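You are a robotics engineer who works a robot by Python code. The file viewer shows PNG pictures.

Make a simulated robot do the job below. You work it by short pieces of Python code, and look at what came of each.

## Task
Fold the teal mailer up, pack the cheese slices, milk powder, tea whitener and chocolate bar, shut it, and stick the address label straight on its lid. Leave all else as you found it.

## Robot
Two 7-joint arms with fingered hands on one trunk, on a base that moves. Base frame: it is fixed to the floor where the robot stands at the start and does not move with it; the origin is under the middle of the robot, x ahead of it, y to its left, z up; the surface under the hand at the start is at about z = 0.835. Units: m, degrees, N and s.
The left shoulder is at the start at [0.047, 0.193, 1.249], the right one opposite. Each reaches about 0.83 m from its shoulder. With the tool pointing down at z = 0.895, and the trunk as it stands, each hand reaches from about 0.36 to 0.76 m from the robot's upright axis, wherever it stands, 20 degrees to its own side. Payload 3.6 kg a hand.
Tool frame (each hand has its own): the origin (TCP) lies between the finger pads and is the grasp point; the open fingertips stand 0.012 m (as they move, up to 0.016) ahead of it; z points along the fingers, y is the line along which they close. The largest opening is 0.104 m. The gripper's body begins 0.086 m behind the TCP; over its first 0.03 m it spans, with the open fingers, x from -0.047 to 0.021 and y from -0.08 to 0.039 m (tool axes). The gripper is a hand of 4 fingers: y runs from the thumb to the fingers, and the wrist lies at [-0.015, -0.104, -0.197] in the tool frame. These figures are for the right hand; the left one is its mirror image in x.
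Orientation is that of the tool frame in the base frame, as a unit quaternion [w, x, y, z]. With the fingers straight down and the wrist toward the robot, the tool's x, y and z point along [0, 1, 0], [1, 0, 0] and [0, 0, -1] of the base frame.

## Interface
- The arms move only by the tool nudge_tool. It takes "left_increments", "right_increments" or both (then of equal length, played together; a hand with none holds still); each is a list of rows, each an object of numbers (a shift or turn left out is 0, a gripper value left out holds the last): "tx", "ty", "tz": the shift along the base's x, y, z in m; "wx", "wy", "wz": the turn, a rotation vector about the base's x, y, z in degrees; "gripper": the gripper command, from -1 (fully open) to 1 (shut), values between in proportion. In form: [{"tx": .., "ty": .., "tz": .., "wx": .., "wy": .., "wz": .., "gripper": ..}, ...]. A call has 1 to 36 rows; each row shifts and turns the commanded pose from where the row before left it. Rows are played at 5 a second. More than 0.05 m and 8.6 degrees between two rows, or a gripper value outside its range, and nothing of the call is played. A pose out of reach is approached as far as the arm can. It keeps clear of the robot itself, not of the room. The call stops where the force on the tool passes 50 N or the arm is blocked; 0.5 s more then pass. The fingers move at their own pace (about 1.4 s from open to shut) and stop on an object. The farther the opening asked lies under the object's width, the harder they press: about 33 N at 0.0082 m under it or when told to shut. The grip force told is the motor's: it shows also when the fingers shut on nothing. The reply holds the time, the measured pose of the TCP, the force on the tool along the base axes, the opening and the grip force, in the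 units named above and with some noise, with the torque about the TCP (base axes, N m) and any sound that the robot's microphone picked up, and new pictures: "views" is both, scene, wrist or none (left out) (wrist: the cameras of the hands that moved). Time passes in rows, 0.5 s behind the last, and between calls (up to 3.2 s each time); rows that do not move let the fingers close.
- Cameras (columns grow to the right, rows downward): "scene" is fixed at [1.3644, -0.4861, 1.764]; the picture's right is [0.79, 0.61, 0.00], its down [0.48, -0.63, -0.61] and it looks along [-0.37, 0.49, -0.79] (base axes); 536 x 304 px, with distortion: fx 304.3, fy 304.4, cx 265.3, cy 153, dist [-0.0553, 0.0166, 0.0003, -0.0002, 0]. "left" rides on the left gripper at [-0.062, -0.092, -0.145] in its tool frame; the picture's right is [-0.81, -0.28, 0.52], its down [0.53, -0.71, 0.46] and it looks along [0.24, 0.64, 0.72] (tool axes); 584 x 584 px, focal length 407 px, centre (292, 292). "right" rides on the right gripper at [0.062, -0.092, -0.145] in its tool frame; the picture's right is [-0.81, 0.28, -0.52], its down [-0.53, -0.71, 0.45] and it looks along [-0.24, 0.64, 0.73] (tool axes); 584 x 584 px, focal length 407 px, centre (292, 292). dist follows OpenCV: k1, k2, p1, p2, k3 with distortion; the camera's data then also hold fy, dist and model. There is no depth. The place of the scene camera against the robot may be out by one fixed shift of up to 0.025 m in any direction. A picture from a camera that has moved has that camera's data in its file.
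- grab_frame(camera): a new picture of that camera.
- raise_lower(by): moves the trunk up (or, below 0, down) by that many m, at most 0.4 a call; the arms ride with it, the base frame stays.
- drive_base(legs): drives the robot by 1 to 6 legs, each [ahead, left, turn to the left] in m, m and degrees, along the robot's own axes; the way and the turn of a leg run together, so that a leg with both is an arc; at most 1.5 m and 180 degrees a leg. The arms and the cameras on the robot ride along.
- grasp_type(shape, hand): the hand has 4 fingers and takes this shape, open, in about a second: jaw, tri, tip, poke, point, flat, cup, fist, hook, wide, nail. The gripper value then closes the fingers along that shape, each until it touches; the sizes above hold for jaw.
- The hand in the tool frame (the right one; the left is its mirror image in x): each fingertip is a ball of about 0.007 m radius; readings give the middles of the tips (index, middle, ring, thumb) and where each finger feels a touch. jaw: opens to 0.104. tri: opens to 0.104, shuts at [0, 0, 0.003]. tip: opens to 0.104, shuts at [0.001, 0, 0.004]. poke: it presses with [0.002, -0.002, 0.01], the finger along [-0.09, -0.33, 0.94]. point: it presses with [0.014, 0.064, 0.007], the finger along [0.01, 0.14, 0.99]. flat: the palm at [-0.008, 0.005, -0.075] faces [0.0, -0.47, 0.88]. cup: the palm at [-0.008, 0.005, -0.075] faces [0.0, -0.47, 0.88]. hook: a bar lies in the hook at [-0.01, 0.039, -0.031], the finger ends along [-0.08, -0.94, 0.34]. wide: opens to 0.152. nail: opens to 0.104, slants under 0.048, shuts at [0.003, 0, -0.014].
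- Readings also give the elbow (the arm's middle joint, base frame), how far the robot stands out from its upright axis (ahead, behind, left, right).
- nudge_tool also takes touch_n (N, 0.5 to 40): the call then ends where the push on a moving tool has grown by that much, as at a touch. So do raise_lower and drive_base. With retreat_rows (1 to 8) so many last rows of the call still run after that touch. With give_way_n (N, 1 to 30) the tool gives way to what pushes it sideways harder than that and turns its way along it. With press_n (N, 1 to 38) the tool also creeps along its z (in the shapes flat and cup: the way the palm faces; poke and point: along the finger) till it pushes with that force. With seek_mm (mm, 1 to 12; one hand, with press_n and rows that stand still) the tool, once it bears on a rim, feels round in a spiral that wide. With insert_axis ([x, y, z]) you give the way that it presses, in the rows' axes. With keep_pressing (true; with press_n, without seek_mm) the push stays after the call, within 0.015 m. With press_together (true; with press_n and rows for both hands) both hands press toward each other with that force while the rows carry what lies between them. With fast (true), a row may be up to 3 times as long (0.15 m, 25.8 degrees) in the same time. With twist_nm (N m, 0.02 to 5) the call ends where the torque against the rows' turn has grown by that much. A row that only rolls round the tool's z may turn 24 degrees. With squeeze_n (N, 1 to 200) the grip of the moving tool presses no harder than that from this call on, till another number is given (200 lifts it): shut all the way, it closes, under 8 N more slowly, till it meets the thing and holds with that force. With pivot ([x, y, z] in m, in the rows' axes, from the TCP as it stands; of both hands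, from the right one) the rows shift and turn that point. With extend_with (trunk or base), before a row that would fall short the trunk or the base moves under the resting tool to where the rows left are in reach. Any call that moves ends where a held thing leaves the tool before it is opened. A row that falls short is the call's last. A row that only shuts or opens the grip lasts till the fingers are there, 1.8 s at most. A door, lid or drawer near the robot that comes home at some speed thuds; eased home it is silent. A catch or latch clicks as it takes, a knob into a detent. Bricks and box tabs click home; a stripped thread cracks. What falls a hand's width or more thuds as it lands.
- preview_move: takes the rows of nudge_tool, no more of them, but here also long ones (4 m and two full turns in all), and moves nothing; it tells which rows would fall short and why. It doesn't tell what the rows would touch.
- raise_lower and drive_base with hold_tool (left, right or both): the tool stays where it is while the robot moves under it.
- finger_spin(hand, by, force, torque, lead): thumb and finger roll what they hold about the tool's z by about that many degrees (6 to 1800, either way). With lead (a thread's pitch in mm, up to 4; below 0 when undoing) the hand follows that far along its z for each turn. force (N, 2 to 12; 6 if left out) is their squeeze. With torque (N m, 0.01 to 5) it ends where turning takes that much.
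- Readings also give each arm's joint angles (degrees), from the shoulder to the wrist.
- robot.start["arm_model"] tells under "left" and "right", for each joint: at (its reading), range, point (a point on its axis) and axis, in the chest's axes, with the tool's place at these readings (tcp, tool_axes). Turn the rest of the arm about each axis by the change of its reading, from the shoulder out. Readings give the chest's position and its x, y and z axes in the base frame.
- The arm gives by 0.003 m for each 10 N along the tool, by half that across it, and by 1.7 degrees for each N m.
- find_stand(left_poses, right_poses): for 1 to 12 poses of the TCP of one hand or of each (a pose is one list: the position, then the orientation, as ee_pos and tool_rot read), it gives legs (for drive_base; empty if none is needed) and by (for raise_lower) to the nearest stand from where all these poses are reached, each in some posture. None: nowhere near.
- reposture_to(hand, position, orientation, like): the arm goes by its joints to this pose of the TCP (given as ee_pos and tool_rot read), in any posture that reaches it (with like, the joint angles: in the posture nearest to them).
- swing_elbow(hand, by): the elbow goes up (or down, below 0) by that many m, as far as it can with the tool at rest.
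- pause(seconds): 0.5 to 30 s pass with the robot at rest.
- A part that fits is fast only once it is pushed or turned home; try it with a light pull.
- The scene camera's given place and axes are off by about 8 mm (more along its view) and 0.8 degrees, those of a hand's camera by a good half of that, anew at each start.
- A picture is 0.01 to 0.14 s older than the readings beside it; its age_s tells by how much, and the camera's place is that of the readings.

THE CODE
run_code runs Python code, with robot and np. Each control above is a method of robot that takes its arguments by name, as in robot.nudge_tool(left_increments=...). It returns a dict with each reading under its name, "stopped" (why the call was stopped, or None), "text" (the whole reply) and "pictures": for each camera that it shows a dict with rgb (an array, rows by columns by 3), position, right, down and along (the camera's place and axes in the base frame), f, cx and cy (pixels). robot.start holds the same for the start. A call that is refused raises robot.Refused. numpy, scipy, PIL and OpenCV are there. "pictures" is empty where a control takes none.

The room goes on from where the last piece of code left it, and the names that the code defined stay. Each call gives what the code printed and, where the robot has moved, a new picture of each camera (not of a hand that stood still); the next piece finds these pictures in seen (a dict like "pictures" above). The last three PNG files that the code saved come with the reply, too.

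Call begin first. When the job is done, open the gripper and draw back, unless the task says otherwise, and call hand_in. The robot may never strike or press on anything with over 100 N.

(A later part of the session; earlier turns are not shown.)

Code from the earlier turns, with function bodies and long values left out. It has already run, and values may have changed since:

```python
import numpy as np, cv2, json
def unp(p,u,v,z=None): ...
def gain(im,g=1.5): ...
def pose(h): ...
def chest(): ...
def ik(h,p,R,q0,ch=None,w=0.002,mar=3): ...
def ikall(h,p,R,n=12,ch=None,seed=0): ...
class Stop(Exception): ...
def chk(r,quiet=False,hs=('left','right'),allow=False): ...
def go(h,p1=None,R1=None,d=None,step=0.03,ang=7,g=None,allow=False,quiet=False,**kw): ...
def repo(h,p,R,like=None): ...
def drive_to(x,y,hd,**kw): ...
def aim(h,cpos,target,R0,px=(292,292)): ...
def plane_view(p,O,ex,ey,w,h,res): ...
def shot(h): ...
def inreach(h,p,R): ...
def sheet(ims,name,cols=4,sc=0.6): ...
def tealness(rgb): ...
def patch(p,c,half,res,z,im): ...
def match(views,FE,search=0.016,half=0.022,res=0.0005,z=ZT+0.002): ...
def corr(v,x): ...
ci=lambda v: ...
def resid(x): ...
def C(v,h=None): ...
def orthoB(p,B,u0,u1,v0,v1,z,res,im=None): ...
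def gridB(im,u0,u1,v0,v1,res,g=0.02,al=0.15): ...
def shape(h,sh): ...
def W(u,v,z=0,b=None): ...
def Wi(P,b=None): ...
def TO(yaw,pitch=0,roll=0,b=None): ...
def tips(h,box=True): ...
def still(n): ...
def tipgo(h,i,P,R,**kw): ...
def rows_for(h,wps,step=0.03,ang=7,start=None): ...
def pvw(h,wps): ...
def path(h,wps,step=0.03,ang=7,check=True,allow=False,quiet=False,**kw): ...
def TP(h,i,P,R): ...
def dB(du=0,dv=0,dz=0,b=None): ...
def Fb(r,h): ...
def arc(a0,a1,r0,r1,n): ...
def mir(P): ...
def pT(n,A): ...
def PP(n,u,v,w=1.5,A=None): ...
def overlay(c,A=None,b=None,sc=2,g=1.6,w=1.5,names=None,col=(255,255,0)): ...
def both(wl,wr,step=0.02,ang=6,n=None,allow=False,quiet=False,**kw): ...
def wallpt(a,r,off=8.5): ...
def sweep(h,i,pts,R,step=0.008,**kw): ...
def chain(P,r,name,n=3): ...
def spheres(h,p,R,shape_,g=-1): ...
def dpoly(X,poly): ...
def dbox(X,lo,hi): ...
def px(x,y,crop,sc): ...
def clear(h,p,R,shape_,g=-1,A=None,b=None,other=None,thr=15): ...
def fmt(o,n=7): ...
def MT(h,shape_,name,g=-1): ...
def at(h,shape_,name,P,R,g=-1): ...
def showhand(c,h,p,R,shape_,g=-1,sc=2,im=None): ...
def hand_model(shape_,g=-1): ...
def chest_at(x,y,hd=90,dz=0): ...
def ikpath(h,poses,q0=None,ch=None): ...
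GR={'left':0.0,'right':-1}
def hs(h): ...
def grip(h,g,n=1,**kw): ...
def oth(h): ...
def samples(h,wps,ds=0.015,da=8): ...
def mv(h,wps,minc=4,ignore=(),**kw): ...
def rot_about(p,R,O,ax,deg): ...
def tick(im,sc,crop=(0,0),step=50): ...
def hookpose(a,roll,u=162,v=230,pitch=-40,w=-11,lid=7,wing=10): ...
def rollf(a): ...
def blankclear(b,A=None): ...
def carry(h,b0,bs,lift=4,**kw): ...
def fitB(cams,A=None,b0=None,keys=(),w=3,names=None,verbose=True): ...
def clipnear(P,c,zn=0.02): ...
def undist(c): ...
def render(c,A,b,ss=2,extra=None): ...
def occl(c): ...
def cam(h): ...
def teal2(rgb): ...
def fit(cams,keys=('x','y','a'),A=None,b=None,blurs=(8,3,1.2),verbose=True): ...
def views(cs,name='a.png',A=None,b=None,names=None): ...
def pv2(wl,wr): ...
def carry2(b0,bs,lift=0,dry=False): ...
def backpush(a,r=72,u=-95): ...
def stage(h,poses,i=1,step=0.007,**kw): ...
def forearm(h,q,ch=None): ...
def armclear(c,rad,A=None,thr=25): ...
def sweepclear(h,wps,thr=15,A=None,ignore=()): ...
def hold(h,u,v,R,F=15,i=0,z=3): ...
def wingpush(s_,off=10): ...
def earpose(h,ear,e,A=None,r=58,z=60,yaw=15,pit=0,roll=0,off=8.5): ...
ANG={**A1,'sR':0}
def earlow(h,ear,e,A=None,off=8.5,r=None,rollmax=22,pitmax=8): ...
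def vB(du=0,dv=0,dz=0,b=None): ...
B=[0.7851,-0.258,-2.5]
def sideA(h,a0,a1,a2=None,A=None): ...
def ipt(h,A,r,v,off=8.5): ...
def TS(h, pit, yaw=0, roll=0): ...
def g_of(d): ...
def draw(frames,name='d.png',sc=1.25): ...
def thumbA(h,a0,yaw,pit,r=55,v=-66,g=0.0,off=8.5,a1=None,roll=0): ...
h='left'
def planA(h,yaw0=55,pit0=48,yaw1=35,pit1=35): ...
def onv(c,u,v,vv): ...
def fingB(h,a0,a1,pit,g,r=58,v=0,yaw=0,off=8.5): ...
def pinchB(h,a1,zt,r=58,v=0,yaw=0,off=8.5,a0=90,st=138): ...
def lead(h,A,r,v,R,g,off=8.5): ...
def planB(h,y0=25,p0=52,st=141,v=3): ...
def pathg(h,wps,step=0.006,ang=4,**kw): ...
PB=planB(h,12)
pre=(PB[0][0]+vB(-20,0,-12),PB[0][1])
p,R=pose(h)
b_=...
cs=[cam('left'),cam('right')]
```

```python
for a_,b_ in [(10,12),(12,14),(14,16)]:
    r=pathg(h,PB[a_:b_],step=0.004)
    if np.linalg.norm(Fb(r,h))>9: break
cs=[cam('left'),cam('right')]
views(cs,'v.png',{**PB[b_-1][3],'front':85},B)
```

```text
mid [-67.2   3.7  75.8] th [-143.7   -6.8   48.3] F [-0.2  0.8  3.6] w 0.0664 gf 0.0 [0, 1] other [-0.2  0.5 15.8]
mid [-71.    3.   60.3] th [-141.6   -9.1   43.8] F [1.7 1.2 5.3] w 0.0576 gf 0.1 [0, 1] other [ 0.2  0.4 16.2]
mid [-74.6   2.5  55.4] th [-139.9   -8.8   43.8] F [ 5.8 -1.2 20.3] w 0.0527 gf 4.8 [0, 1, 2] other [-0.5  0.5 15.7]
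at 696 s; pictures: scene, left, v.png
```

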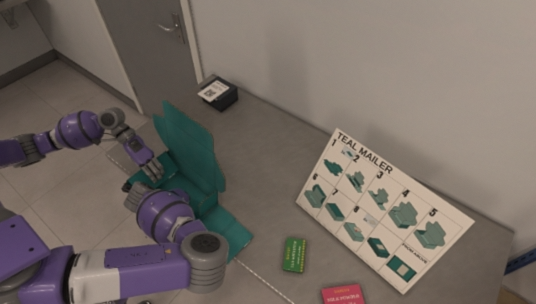

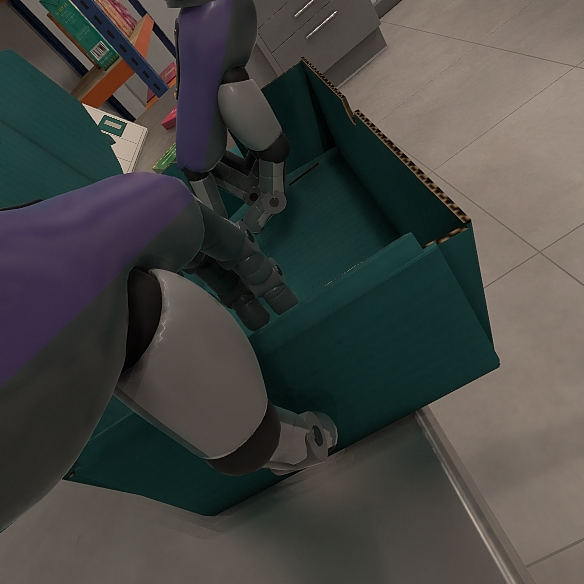

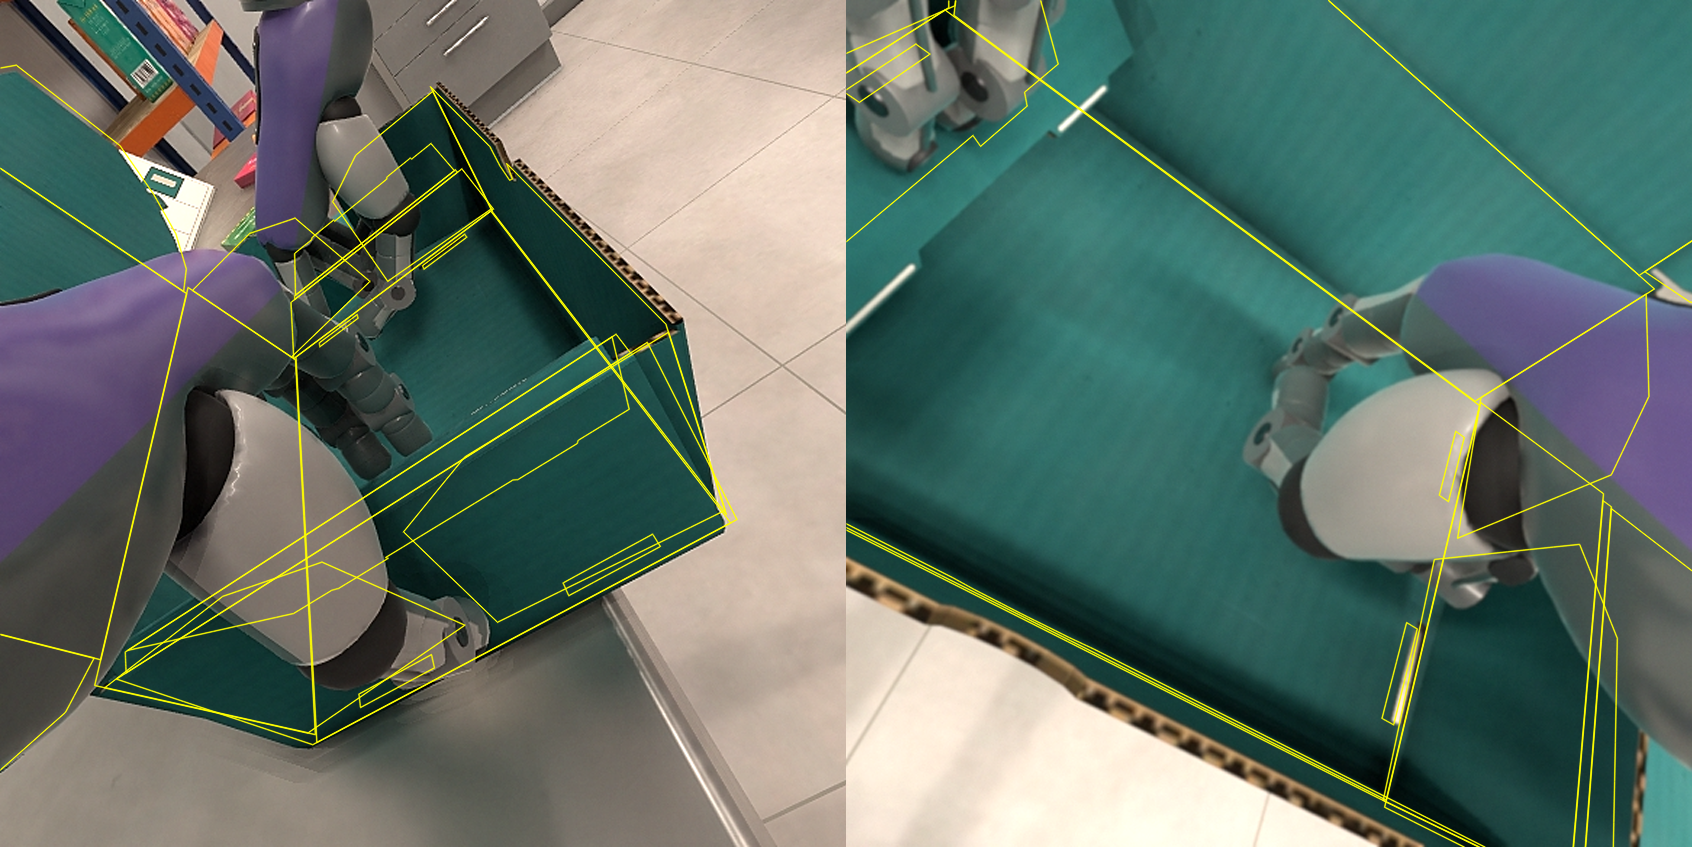

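```python
cL,cR=cs
r=go(h,d=[0,0,0.006],step=0.003,quiet=True); r=chk(robot.pause(seconds=0.6),True); print(tips(h)[1],Fb(r,h))
a=cv2.resize(gain(cL['rgb'][180:400,330:550]),None,fx=3.9,fy=3.9,interpolation=cv2.INTER_CUBIC)
b_=cv2.resize(gain(cR['rgb'][0:220,0:220]),None,fx=3.9,fy=3.9,interpolation=cv2.INTER_CUBIC)
c_=cv2.resize(gain(cL['rgb'][330:550,40:260]),None,fx=3.9,fy=3.9,interpolation=cv2.INTER_CUBIC)
sheet([a,b_,c_],'z.png',2,1)
```

```text
[-75.6   3.2  53.4] [ 5.6 -0.  11.3]
at 700 s; pictures: scene, right, z.png
```

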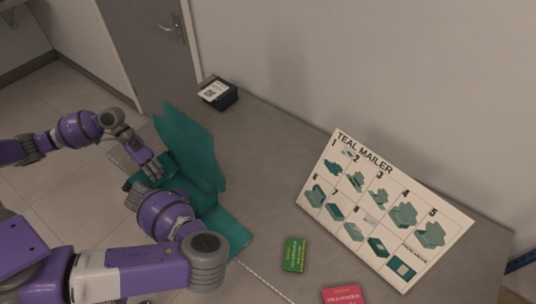

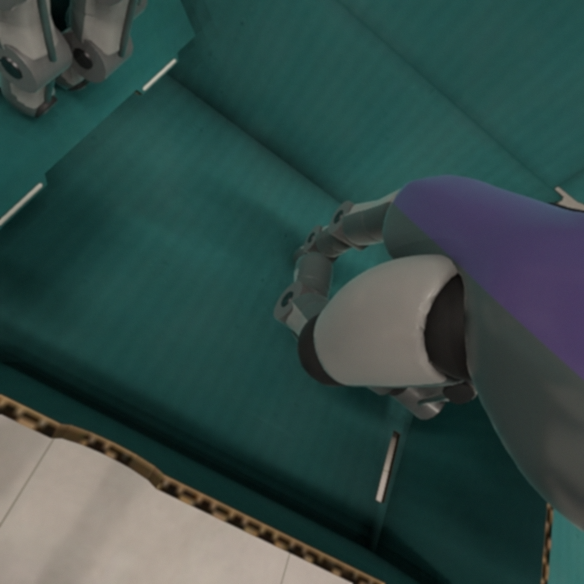

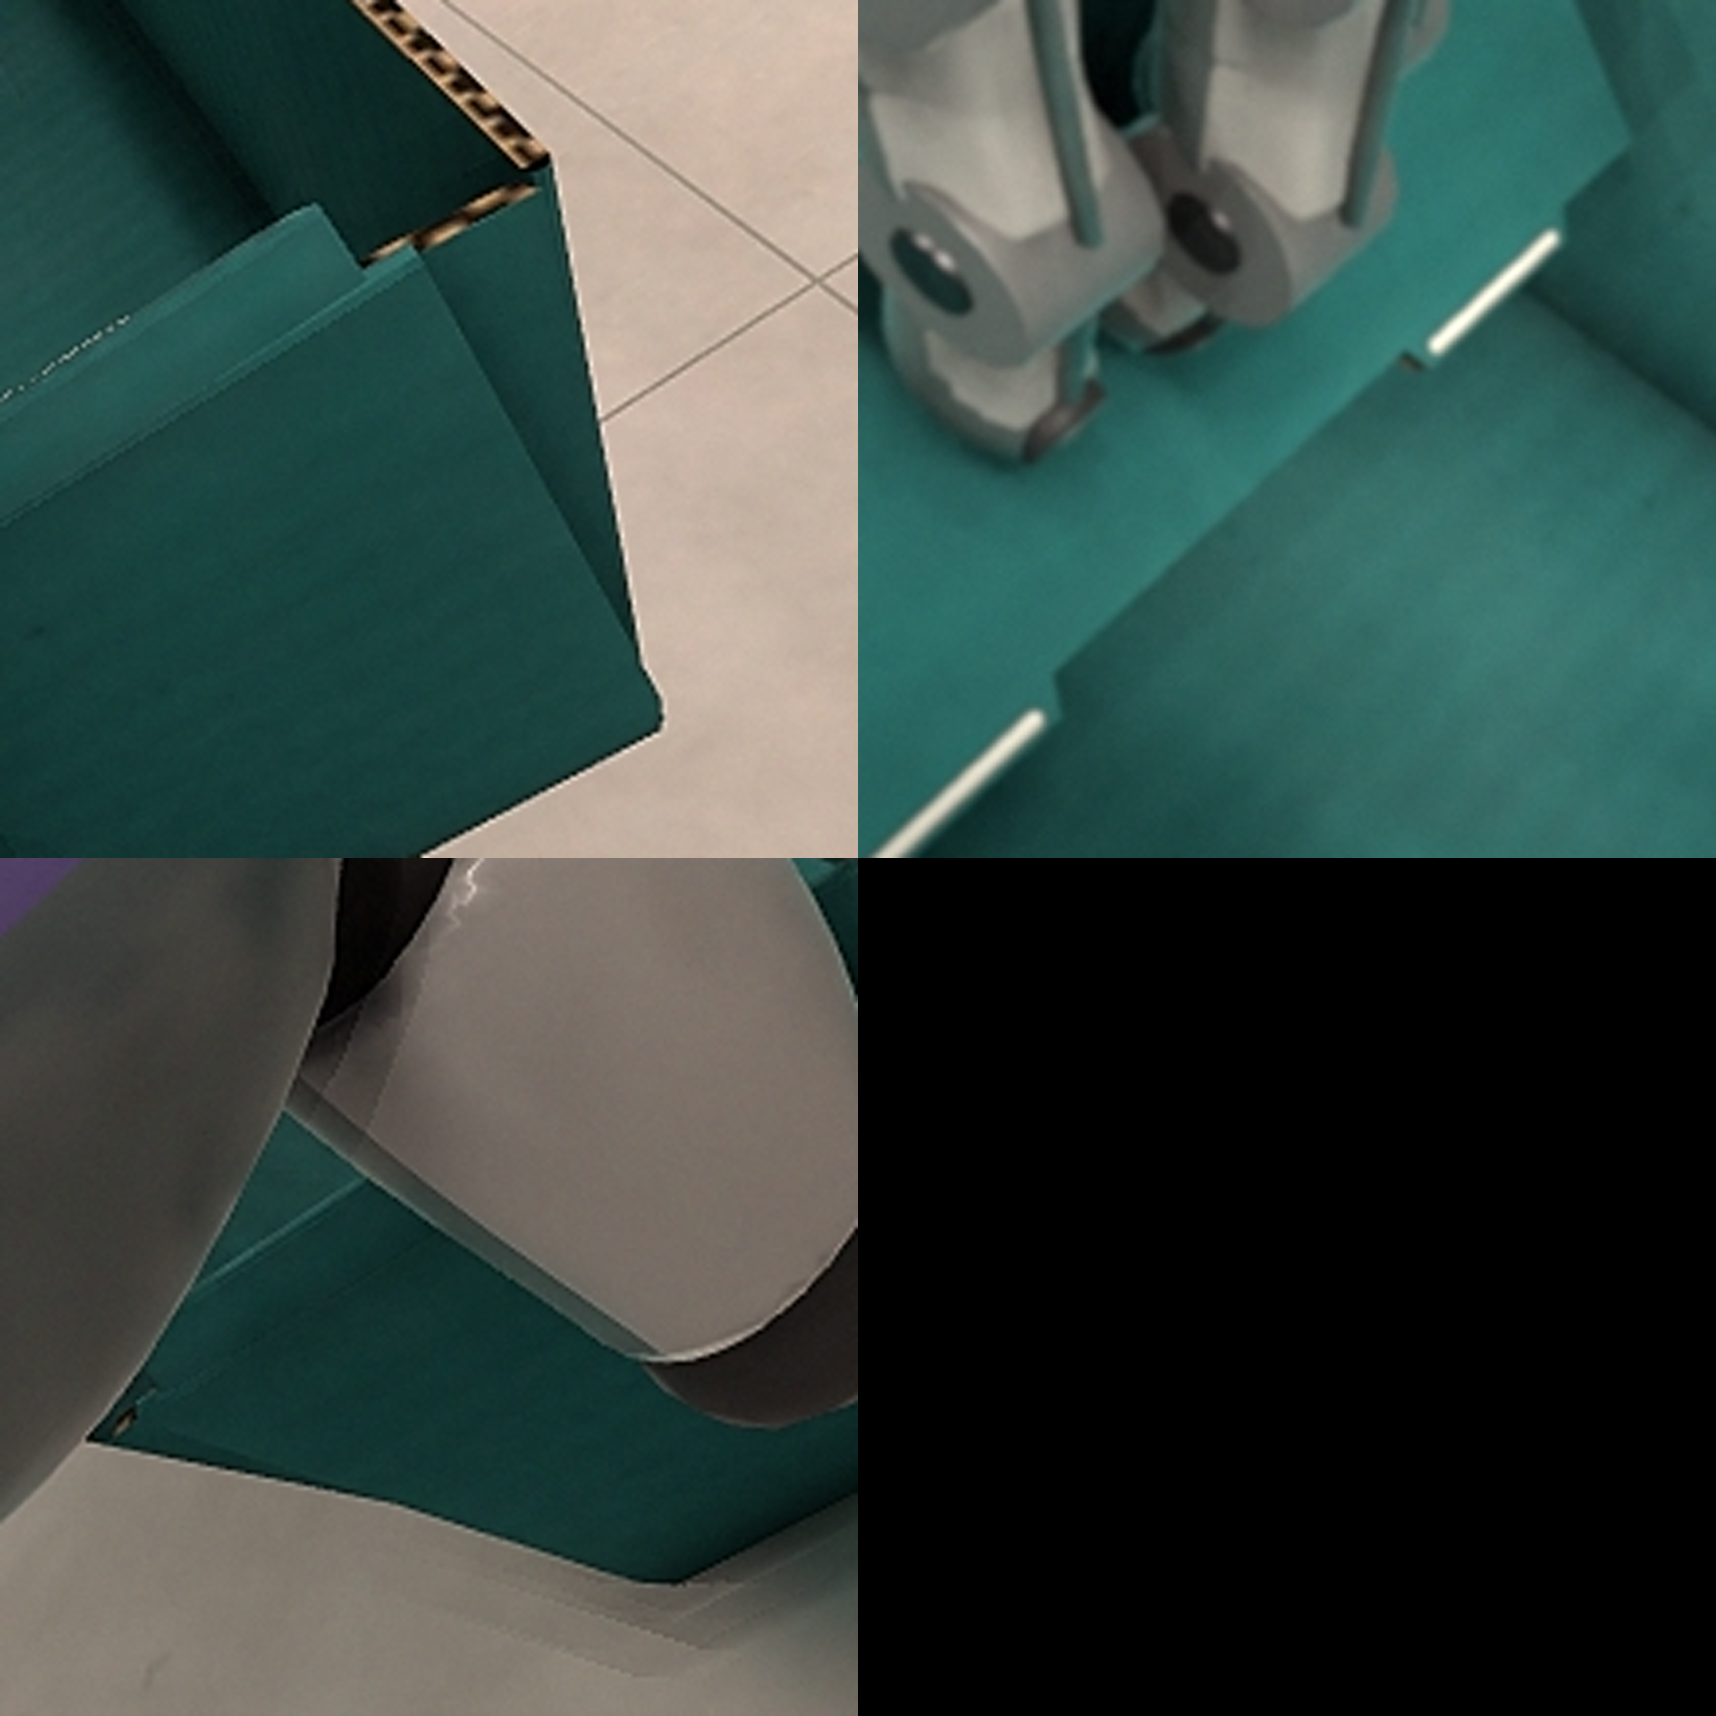

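```python
def onu(c,u,v,uu):
    o=np.array(c['position']); d=unp(c,u,v,z=o[2]-0.1)-o
    ob=Wi(o); db=Wi(o+d)-ob; return np.round(ob+db*(uu-ob[0])/db[0],1)
Z=lambda x,y,x0,y0:(x0+(x+.5)/3.9-.5,y0+(y+.5)/3.9-.5)
print('front top corner',onu(cL,*Z(550,160,330,180),-127.5))
print('side top front',onu(cL,*Z(418,262,330,180),-130.5),'strip',onu(cL,*Z(410,248,330,180),-127),onu(cL,*Z(362,266,330,180),-126))
print('side bottom front',onu(cL,*Z(662,725,330,180),-130.5))
print('back top',onu(cL,*Z(88,1440-858,40,330),-127.5),'side top back',onu(cL,*Z(150,1400-858,40,330),-130.5),'kink',onu(cL,*Z(400,1505-858,40,330),-129),'bottom',onu(cL,*Z(665,1583-858,40,330),-130.5))
print('inner corner back',np.round(onv(cR,*Z(1630-858,140,0,0),76),1),'front',np.round(onv(cL,*Z(316,205,330,180),-76),1))
print('lid crease (right cam)',onu(cR,556,190,118))
```

```text
front top corner [-127.5  -91.6   81.8]
side top front [-130.5  -78.9   83. ] strip [-127.   -79.3   81.4] [-126.   -75.5   81.6]
side bottom front [-130.5  -78.3    1.8]
back top [-127.5   96.1   82.1] side top back [-130.5   81.5   85.1] kink [-129.    87.8   46.6] bottom [-130.5   84.     4.5]
inner corner back [-61.4  76.   40.4] front [-112.5  -76.    78. ]
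lid crease (right cam) [118.   89.1  88. ]
at 700 s; pictures: none, as the robot has not moved
```

```python
r=pathg(h,[PB[13],PB[11],PB[9]],step=0.005)
r=pathg(h,[PB[8],PB[7]],step=0.006)
p,R=pose(h); O=W(-129,0,1.5); ax=vB(0,1,0)
wps=[(*rot_about(p,R,O,ax,-a),GR[h]) for a in [8,16]]
p2,R2=wps[-1][:2]
wps+=[(p2+vB(-25,0,8),R2,GR[h]),(p2+vB(-55,0,15),R2,GR[h]),(p2+vB(-85,0,30),R2,GR[h])]
print(pvw(h,[w[:2] for w in wps]))
r=pathg(h,wps,step=0.008)
cs=[cam('left'),cam('right')]
views(cs,'v.png',sideA(h,55,30),B)
```

```text
mid [-71.9   1.9  89.7] th [-144.7   -9.2   56. ] F [-0.4 -0.1 -0.1] w 0.0663 gf 0.1 [3] other [ 0.3 -0.9 17.4]
mid [-82.3   3.2 124.1] th [-150.   -10.6   75.3] F [-0.3 -0.4  0. ] w 0.0693 gf 0.0 [3] other [ 0.9  0.7 16.2]
every row is in reach
mid [-202.6    2.6  163.2] th [-254.   -11.2   97.4] F [-0.1  0.1  0. ] w 0.0692 gf 0.1 [] other [ 0.6 -0.3 16.5]
at 712 s; pictures: scene, right, left, v.png
```

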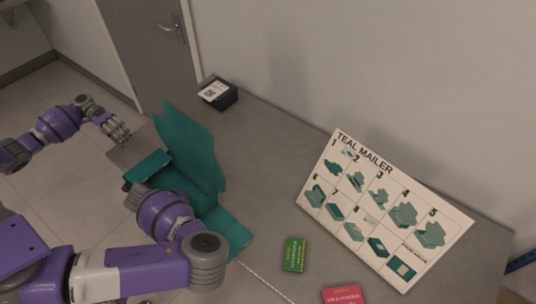

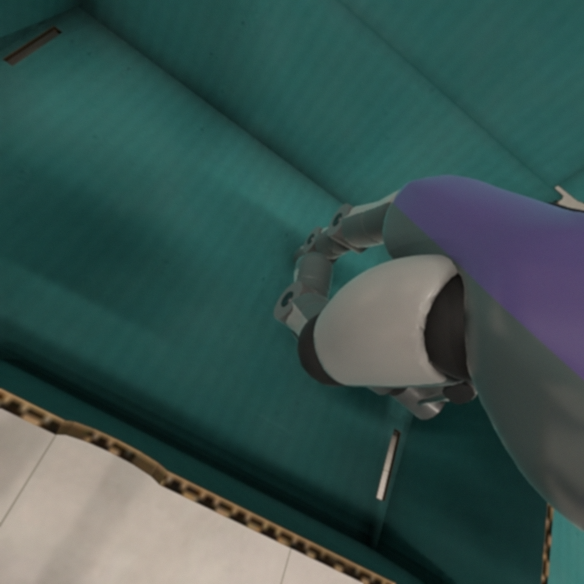

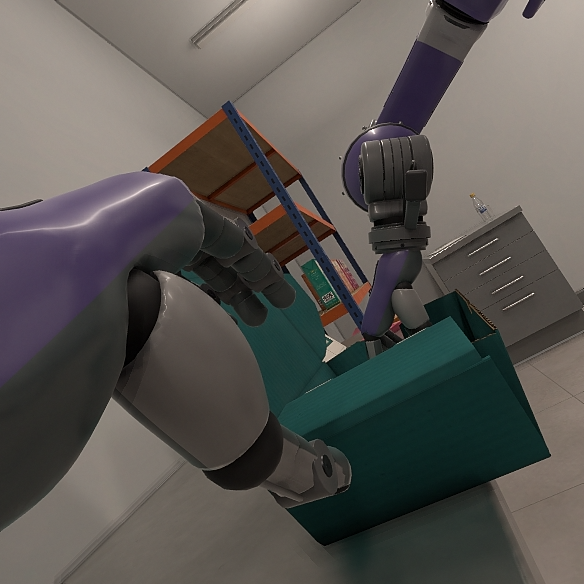

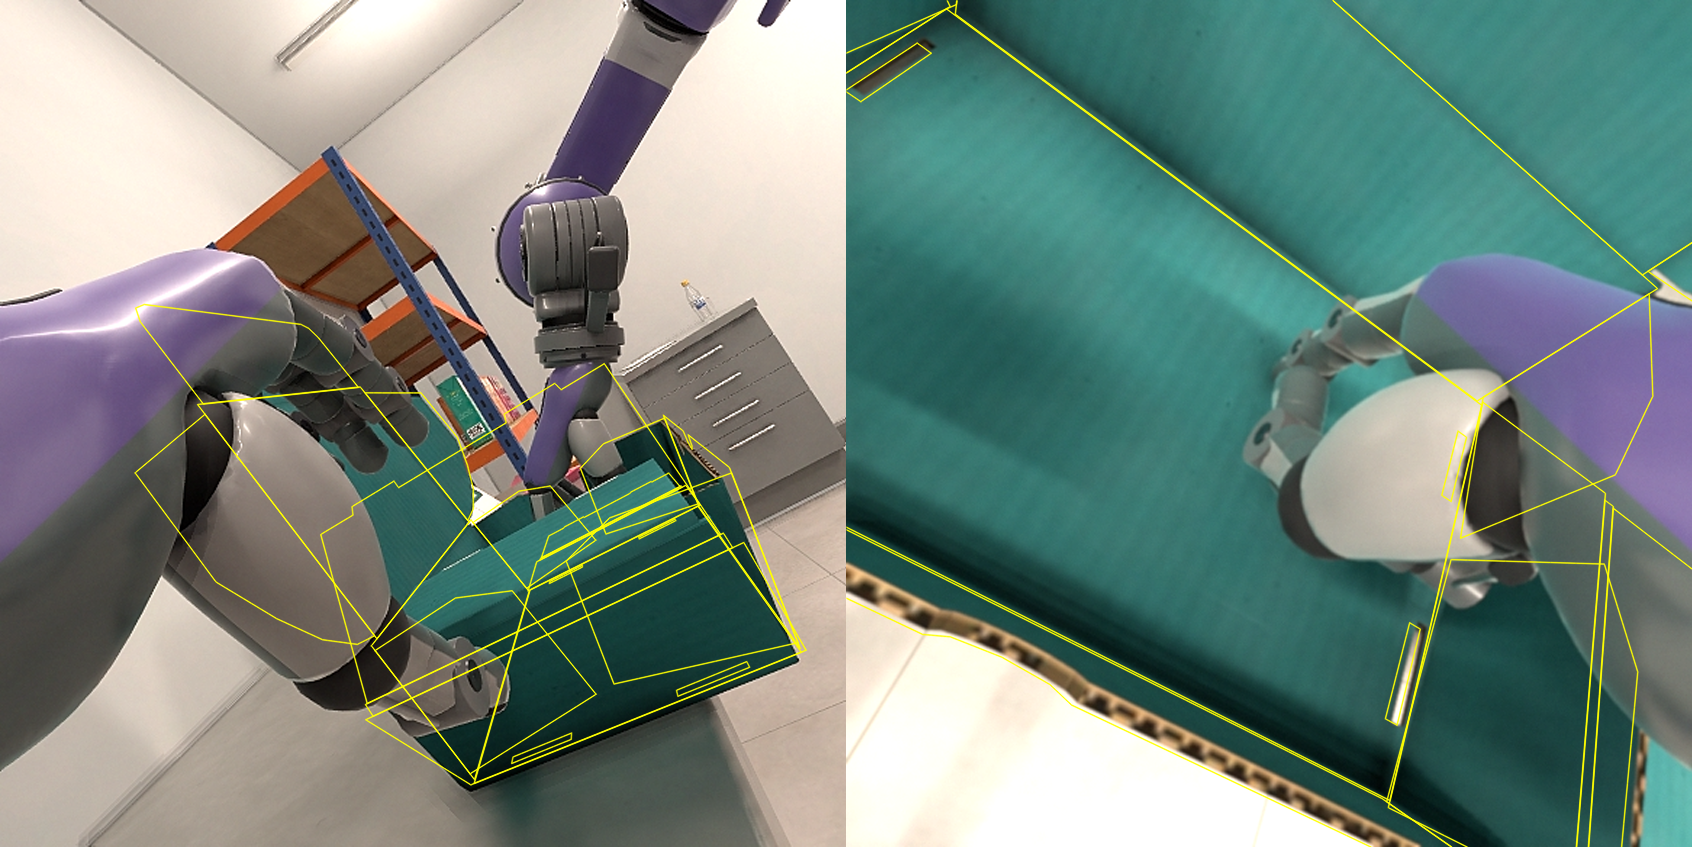

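```python
print('top',np.round(onv(cs[0],708/1.45,513/1.45,-80),1),'tip',np.round(onv(cs[0],656/1.45,459/1.45,-74),1),'front',onu(cs[0],722/1.45,477/1.45,-127.5))
A,b=fit(cs[:1],['sL','iL'],sideA(h,67,48),B,blurs=(3,2,1.2))
views(cs,'v.png',A,b)
ANG.update(sL=A['sL'],tL=A['tL'],iL=A['iL'],front=82,back=82)
def lidpushL(a,off=8.5,s=165,vv=255):
    A={**ANG,'back':a}
    return at('left','jaw','index',W(*PP('wL',-s,vv,1.5-off,A)),TS('left',40,-8),GR['left']),A
for a,off in [(82,25),(82,8.5),(90,8.5),(93,8.5)]:
    po,A=lidpushL(a,off); print(a,fmt(clear('left',*po,'jaw',GR['left'],A,other=hs('right'),thr=25)),'| R',fmt(clear('right',*pose('right'),'point',-1,A,thr=25)))
po=lidpushL(82,25)[0]
wl=[(po[0]+vB(-70,-60,0),po[1]),(po[0]+vB(-60,0,0),po[1]),po]
print(fmt(sweepclear('left',wl,25)),pvw('left',wl))
```

```text
top [-100.3  -80.    60.1] tip [-821.7  -74.   226.3] front [-127.5  -91.8   79. ]
fit [ 0.7851 -0.258  -2.5   ] {'front': 79.5, 'back': 81.5, 'wR': 20.2, 'lid': 0.3, 'efL': 89.5, 'efR': 95.8, 'ebR': 93.4, 'sR': 0.0, 'ebL': 90.4, 'sL': 82.3, 'tL': 48.0, 'iL': 50.7}
82 12:wL/index 17:wL/index_tip | R -2:base/index_tip 1:table/index_tip 2:base/index 5:table/index 24:ebR/palm
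82 -4:wL/index 0:wL/index_tip 14:wL/middle 17:wL/middle_tip | R -2:base/index_tip 1:table/index_tip 2:base/index 5:table/index 24:ebR/palm
90 0:wL/index_tip 0:wL/index 17:wL/middle_tip 17:wL/middle | R -2:base/index_tip 1:table/index_tip 2:base/index 5:table/index
93 0:wL/index_tip 0:wL/index 17:wL/middle_tip 17:wL/middle | R -2:base/index_tip 1:table/index_tip 2:base/index 5:table/index
12:wL/index left hand would fall short: row 4, 5 (row 4: joint 6 at its end (1 is at the shoulder); short by 0.019 m and 0.0 degrees; the last pose is in reach with the trunk moved by -0.15 m; with extend_with the robot looks for a place from which the rows are in reach)
at 712 s; pictures: scene, v.png
```

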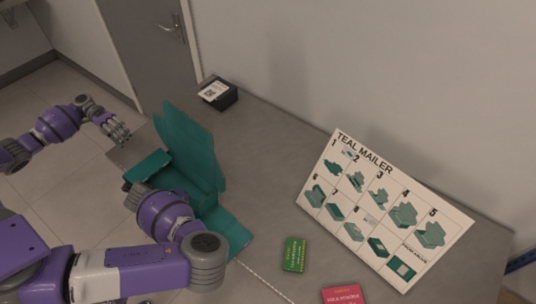

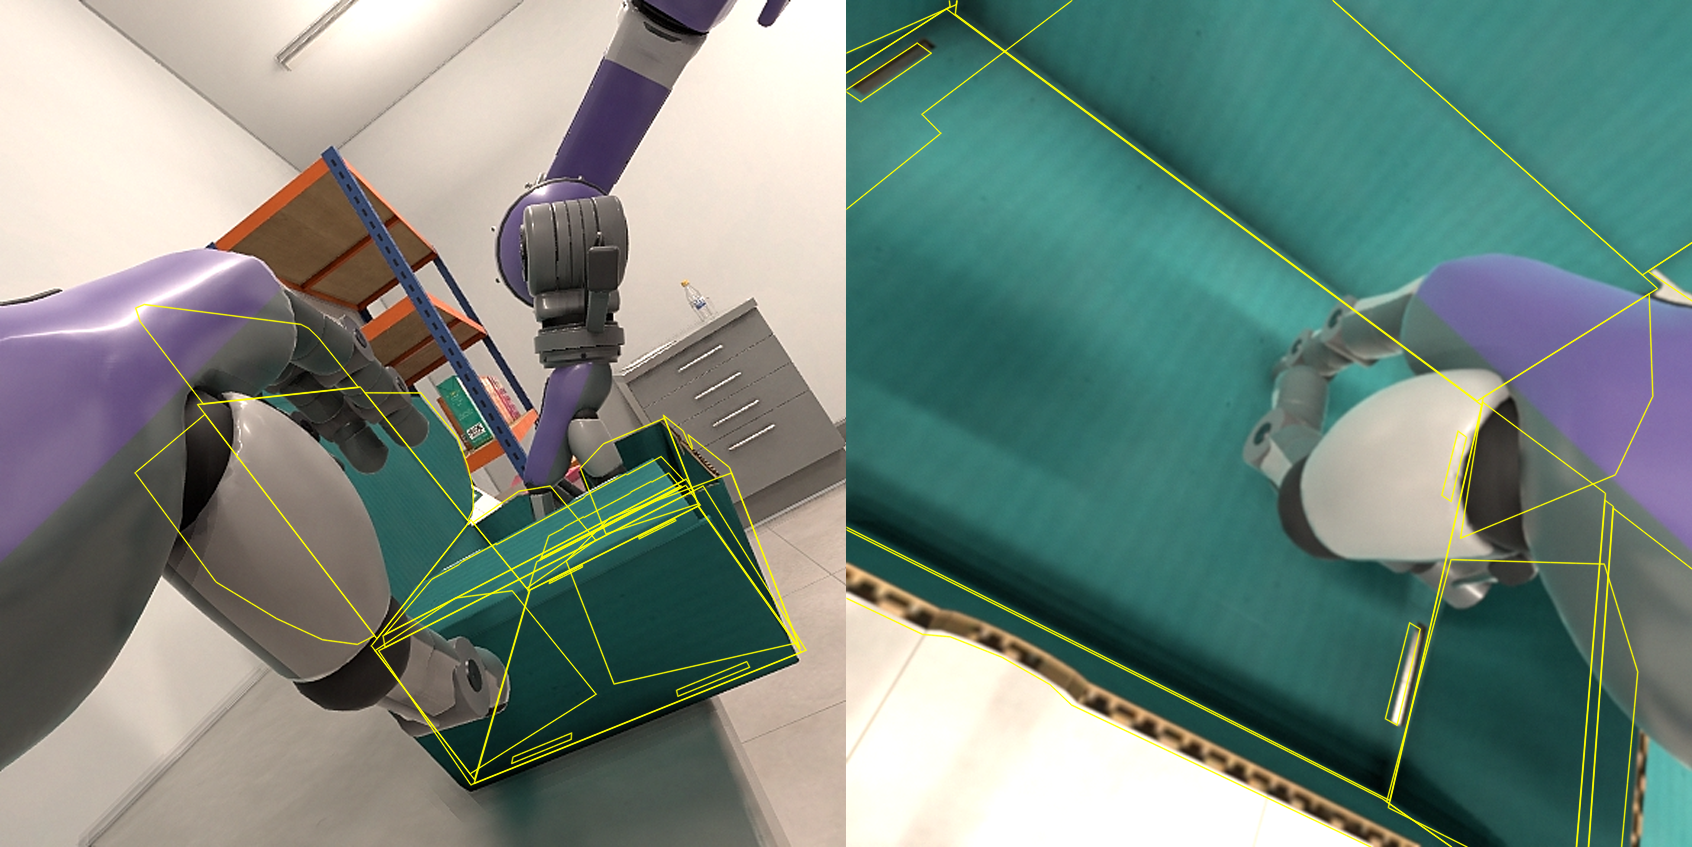

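```python
ANG.update(sL=69,tL=47,iL=47)
def lidpushL(a,off=8.5,s=168,vv=262,pit=25,yaw=0):
    A={**ANG,'back':a}
    return at('left','jaw','index',W(*PP('wL',-s,vv,1.5-off,A)),TS('left',pit,yaw),GR['left']),A
for pit,yaw in [(25,0),(30,8),(20,5),(35,15)]:
    po=lidpushL(82,32,pit=pit,yaw=yaw)[0]
    wl=[(po[0]+vB(-65,-90,0),po[1]),(po[0]+vB(-55,-5,0),po[1]),po]
    print(pit,yaw,fmt(sweepclear('left',wl,25)),pvw('left',wl)[:120])
    for a,off in [(82,8.5),(90,8.5)]:
        po,A=lidpushL(a,off,pit=pit,yaw=yaw); print('   ',a,fmt(clear('left',*po,'jaw',GR['left'],A,other=hs('right'),thr=25)))
```

```text
25 0 16:wL/index every row is in reach
    82 -7:wL/index 0:wL/index_tip 12:wL/middle 17:wL/middle_tip
    90 -2:wL/index 0:wL/index_tip 17:wL/middle 17:wL/middle_tip
30 8 14:wL/index every row is in reach
    82 -8:wL/index 0:wL/index_tip 10:wL/middle 17:wL/middle_tip
    90 -3:wL/index 0:wL/index_tip 15:wL/middle 17:wL/middle_tip
20 5 15:wL/index every row is in reach
    82 -8:wL/index 0:wL/index_tip 11:wL/middle 17:wL/middle_tip
    90 -3:wL/index 0:wL/index_tip 16:wL/middle 17:wL/middle_tip
35 15 12:wL/index every row is in reach
    82 -8:wL/index 0:wL/index_tip 8:wL/middle 16:wL/middle_tip
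    90 -6:wL/index 0:wL/index_tip 13:wL/middle 16:wL/middle_tip
at 712 s; pictures: scene
```

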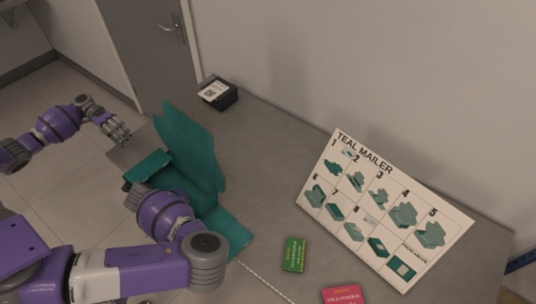

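```python
po=lidpushL(82,32)[0]
wl=[(po[0]+vB(-65,-90,0),po[1]),(po[0]+vB(-55,-5,0),po[1]),po]
mv('left',wl,step=0.02)
def backang():
    c=cam('right'); A,_=fit([c],['back'],{**ANG},B,blurs=(6,3,1.5),verbose=False); return round(A['back'],1),c
for a in [84,88,91]:
    stage('left',[lidpushL(a)[0]],i=0,step=0.006); ba,c=backang(); print(a,ba)
cs=[cam('left'),c]
views(cs,'v.png',{**ANG,'back':89},B)
```

```text
left clear: 16:wL/index
[-167.7  106.1  180.5] [ 0.1 -0.4 -0.3] [] other [ 0.4  0.6 15.3]
84 85.0
[-166.7   94.7  183. ] [0.2 0.  0.2] [] other [ 0.1  0.2 15.8]
88 109.3
[-168.1   86.1  182.5] [-0.1 -0.2  0.3] [] other [ 0.8 -0.4 15.8]
91 97.2
at 721 s; pictures: scene, right, left, v.png
```

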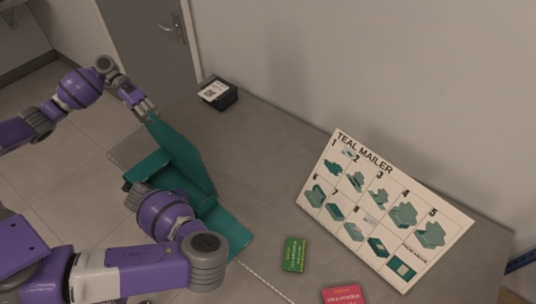

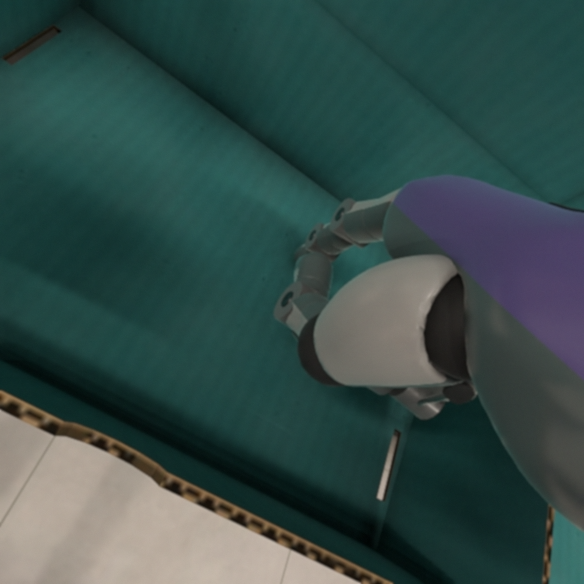

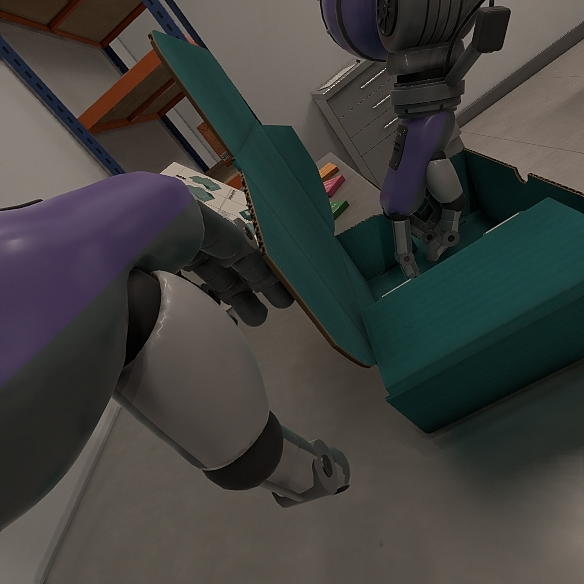

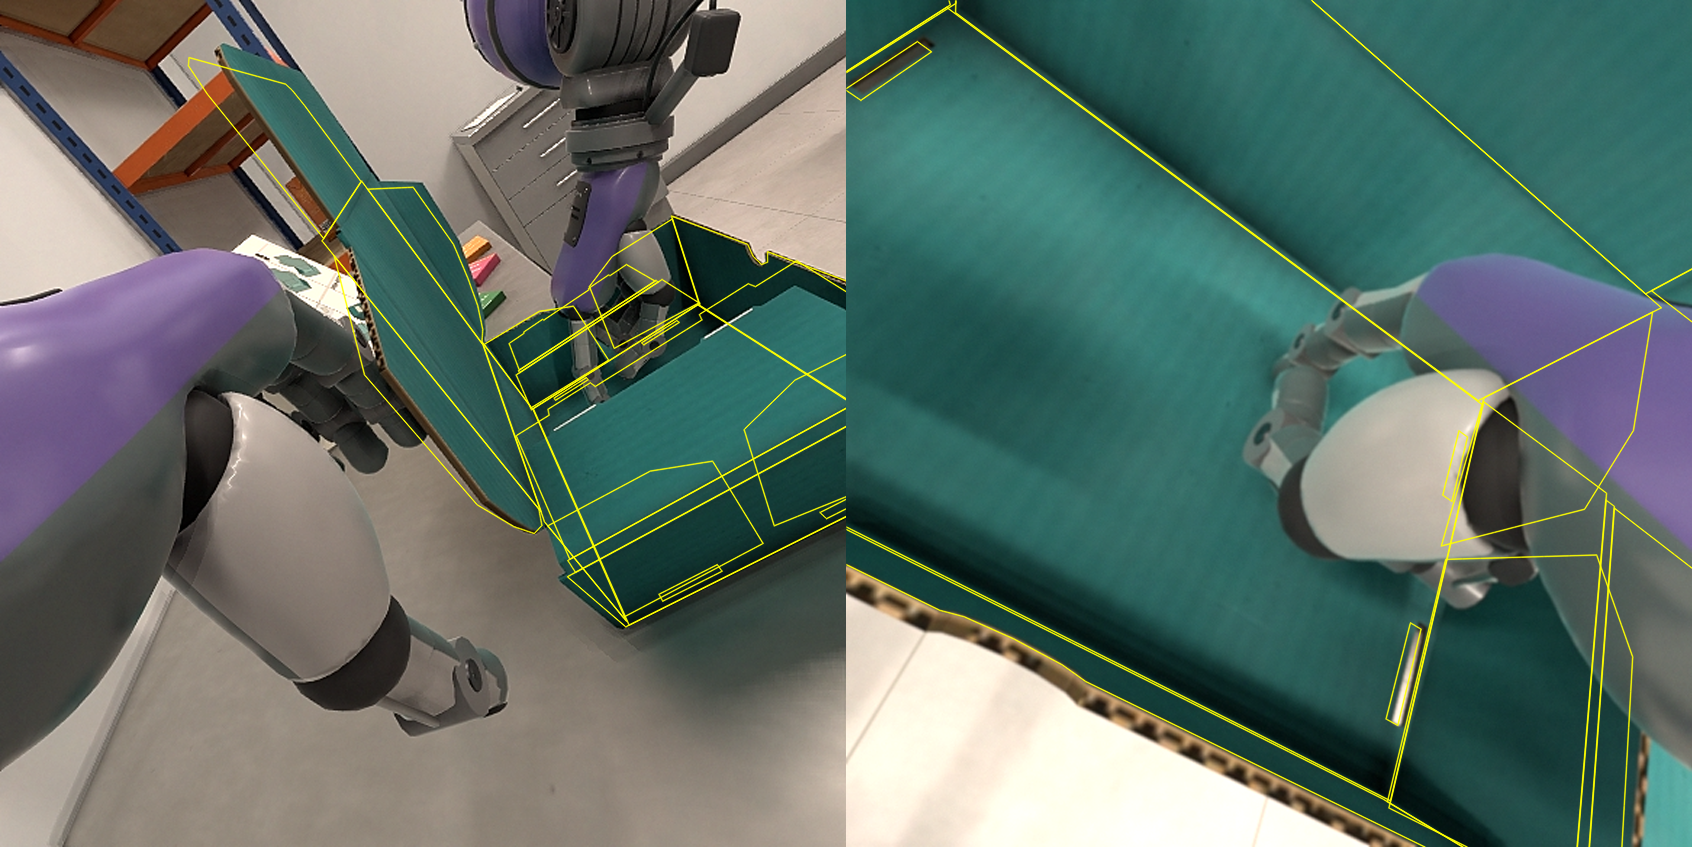

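```python
stage('left',[lidpushL(92.5)[0]],i=0,step=0.006); robot.pause(seconds=2)
stage('left',[lidpushL(86,14)[0]],i=0,step=0.008)
p,R=pose('left'); go('left',d=vB(-60,0,0),quiet=True); go('left',d=vB(0,-85,0),quiet=True)
cs=[cam('left'),cam('right')]
A,b=fit(cs[:1],['back','lid','sL','iL','front'],{**ANG,'back':88,'iL':52},B,blurs=(3,2,1.2))
views(cs,'v.png',A,b)
```

```text
[-167.4   81.5  183.1] [-0.3  0.6 -0.3] [0] other [ 0.7 -0.5 16.5]
[-170.1  109.9  178.7] [-0.1 -0.   0.2] [] other [ 0.5  0.  15.8]
fit [ 0.7851 -0.258  -2.5   ] {'front': 83.7, 'back': 88.9, 'wR': 20.2, 'lid': -0.9, 'efL': 89.5, 'efR': 95.8, 'ebR': 93.4, 'sR': 0.0, 'ebL': 90.4, 'sL': 71.6, 'tL': 47.0, 'iL': 52.9}
at 728 s; pictures: scene, right, left, v.png
```

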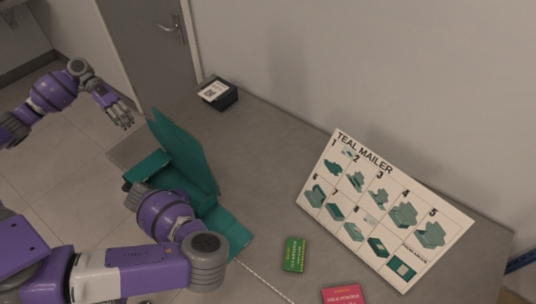

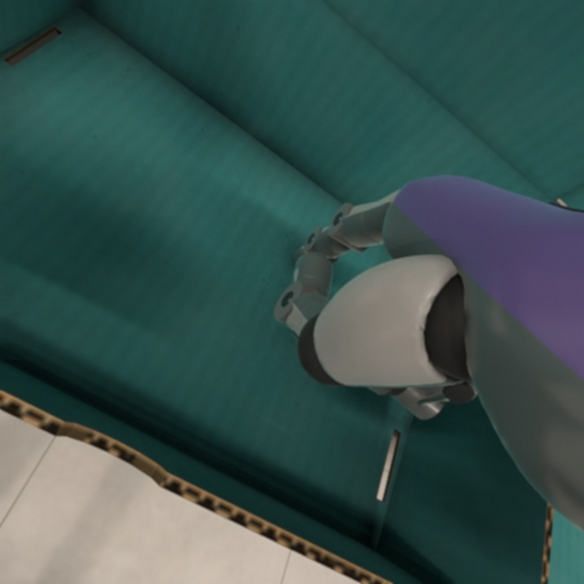

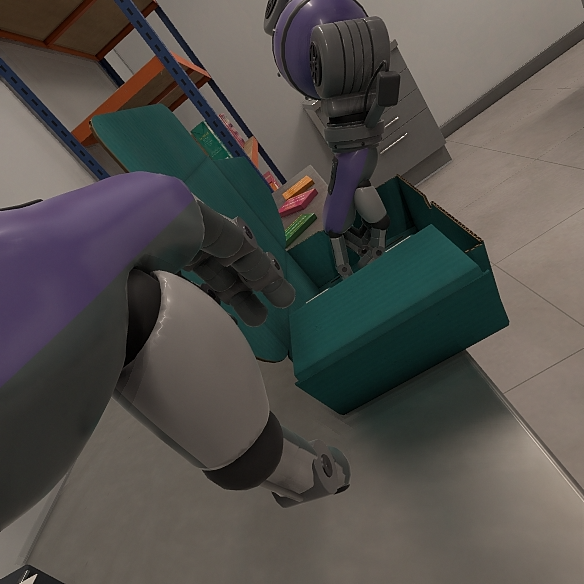

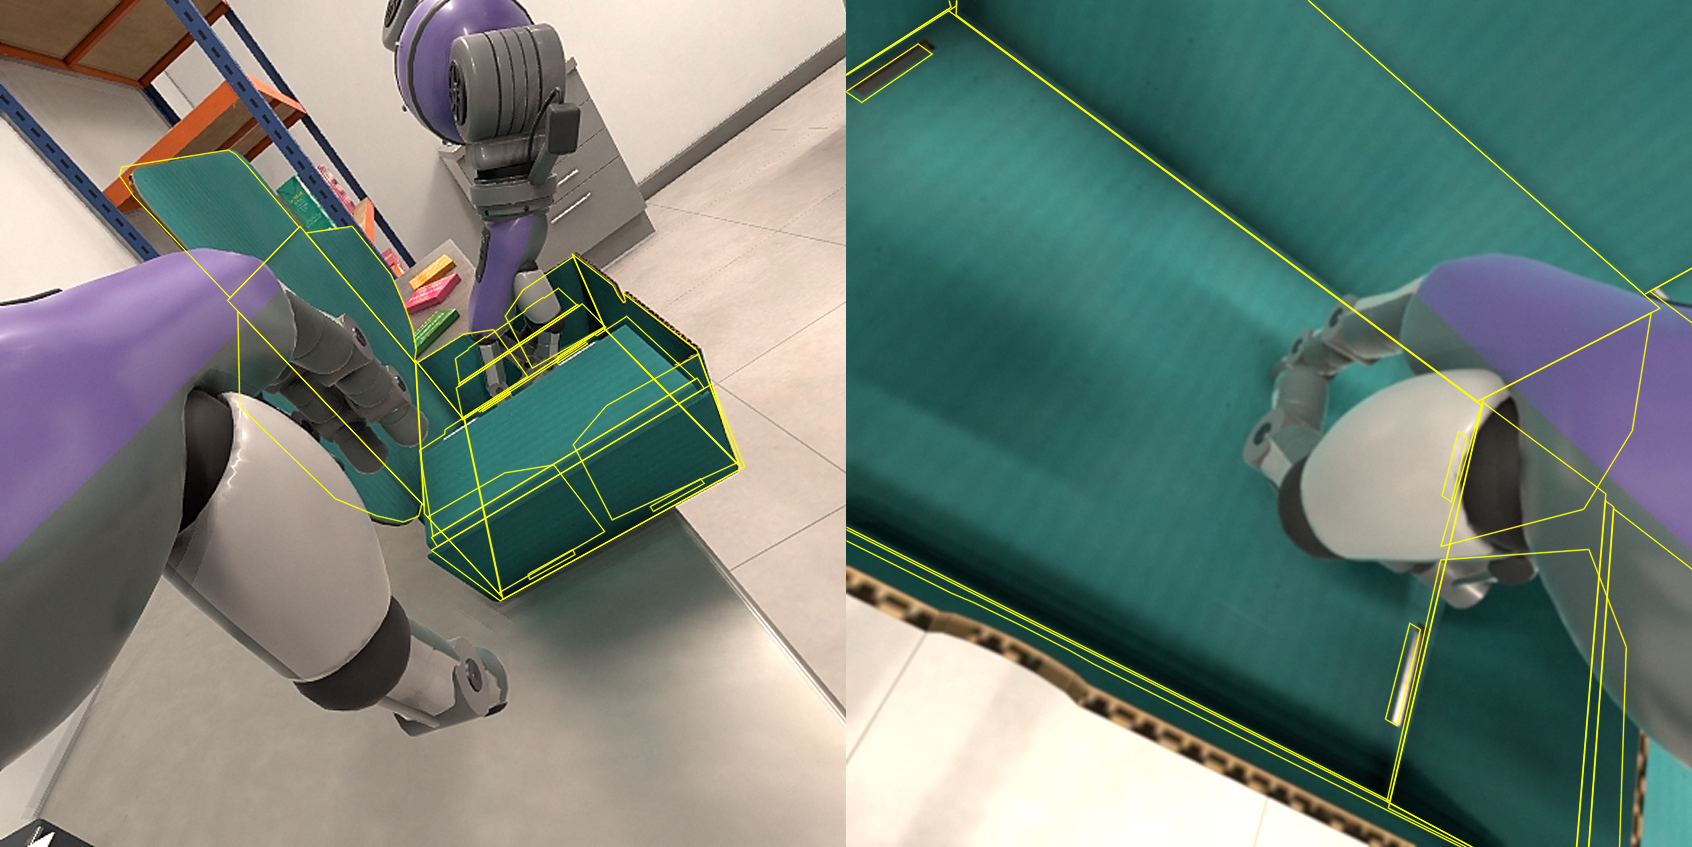

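```python
ANG.update(back=87.5,lid=0.3,front=82.5,sL=71.5,tL=48,iL=52)
def frontpush(h,a,off=8.5,u=-85,r=66,pit=45,yaw=75):
    A={**ANG,'front':a}; R=TS(h,pit,yaw); g=GR[h]
    p,R=at(h,'jaw','middle',W(*PP('front',u,-81.5-r,1.5-off,A)),R,g)
    return (p,R),A
for a,off in [(82.5,30),(82.5,8.5),(91,8.5)]:
    po,A=frontpush('left',a,off); print(a,fmt(clear('left',*po,'jaw',GR['left'],A,other=hs('right'),thr=30)))
po=frontpush('left',82.5,28)[0]
p,R=pose('left'); wl=[(p+vB(-10,-130,0),R),(po[0]+vB(-40,-30,30),po[1]),po]
print(fmt(sweepclear('left',wl,30)),pvw('left',wl+[frontpush('left',91)[0]]))
```

```text
82.5 19:front/ring_tip 21:front/ring 22:front/middle_tip 23:front/middle 26:front/index_tip 27:front/index 28:efL/ring_tip
82.5 -2:front/ring_tip -1:front/ring 0:front/middle_tip 1:front/middle 4:front/index_tip 6:front/index 16:efL/ring
91 -2:front/ring_tip 0:front/middle_tip 0:front/ring 2:front/middle 4:front/index_tip 6:front/index 9:iL/ring
17:front/ring_tip 27:efL/ring_tip left hand would fall short: row 13, 15 (row 13: the arm would meet the robot's body; short by 0.01 m and 4.0 degrees; another posture of the arm reaches the last pose; with extend_with the robot looks for a place from which the rows are in reach)
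at 728 s; pictures: scene
```

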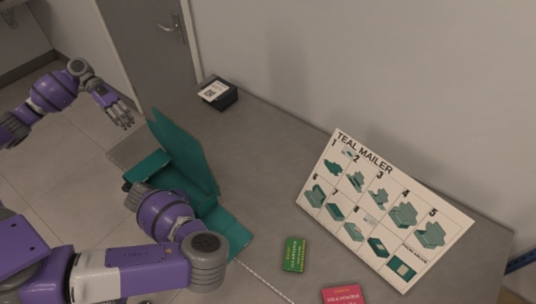

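```python
def frontpush(h,a,off=8.5,u=-95,r=64,pit=35,yaw=45):
    A={**ANG,'front':a}; R=TS(h,pit,yaw); g=GR[h]
    p,R=at(h,'jaw','ring',W(*PP('front',u,-81.5-r,1.5-off,A)),R,g)
    return (p,R),A
for pit,yaw in [(35,45),(30,35),(25,30)]:
    for a,off in [(82.5,8.5),(91,8.5)]:
        po,A=frontpush('left',a,off,pit=pit,yaw=yaw); print(a,fmt(clear('left',*po,'jaw',GR['left'],A,other=hs('right'),thr=25)))
    po=frontpush('left',82.5,28,pit=pit,yaw=yaw)[0]
    p,R=pose('left'); wl=[(p+vB(-10,-130,0),R),(po[0]+vB(-60,-15,30),po[1]),po]
    print(pit,yaw,fmt(sweepclear('left',wl,30)),pvw('left',wl+[frontpush('left',91,pit=pit,yaw=yaw)[0]])[:150])
```

```text
82.5 0:front/ring_tip 0:front/ring 11:front/middle_tip 11:front/middle 18:iL/ring 19:efL/ring 23:front/index_tip
91 0:front/ring_tip 1:front/ring 9:iL/ring 10:front/middle_tip 11:front/middle 20:efL/ring 21:iL/middle
35 45 19:front/ring_tip 25:efL/ring_tip every row is in reach
82.5 -1:front/ring 0:front/ring_tip 12:front/middle 13:front/middle_tip 16:iL/ring 19:efL/ring 24:efL/ring_tip
91 0:front/ring_tip 0:front/ring 6:iL/ring 13:front/middle_tip 13:front/middle 20:efL/ring 21:iL/middle
30 35 19:front/ring 24:efL/ring every row is in reach
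82.5 -2:front/ring 0:front/ring_tip 12:front/middle 14:iL/ring 14:front/middle_tip 20:efL/ring 24:efL/ring_tip
91 0:front/ring_tip 0:front/ring 5:iL/ring 14:front/middle_tip 14:front/middle 20:iL/middle 21:efL/ring
25 30 18:front/ring 24:efL/ring every row is in reach
at 728 s; pictures: scene
```

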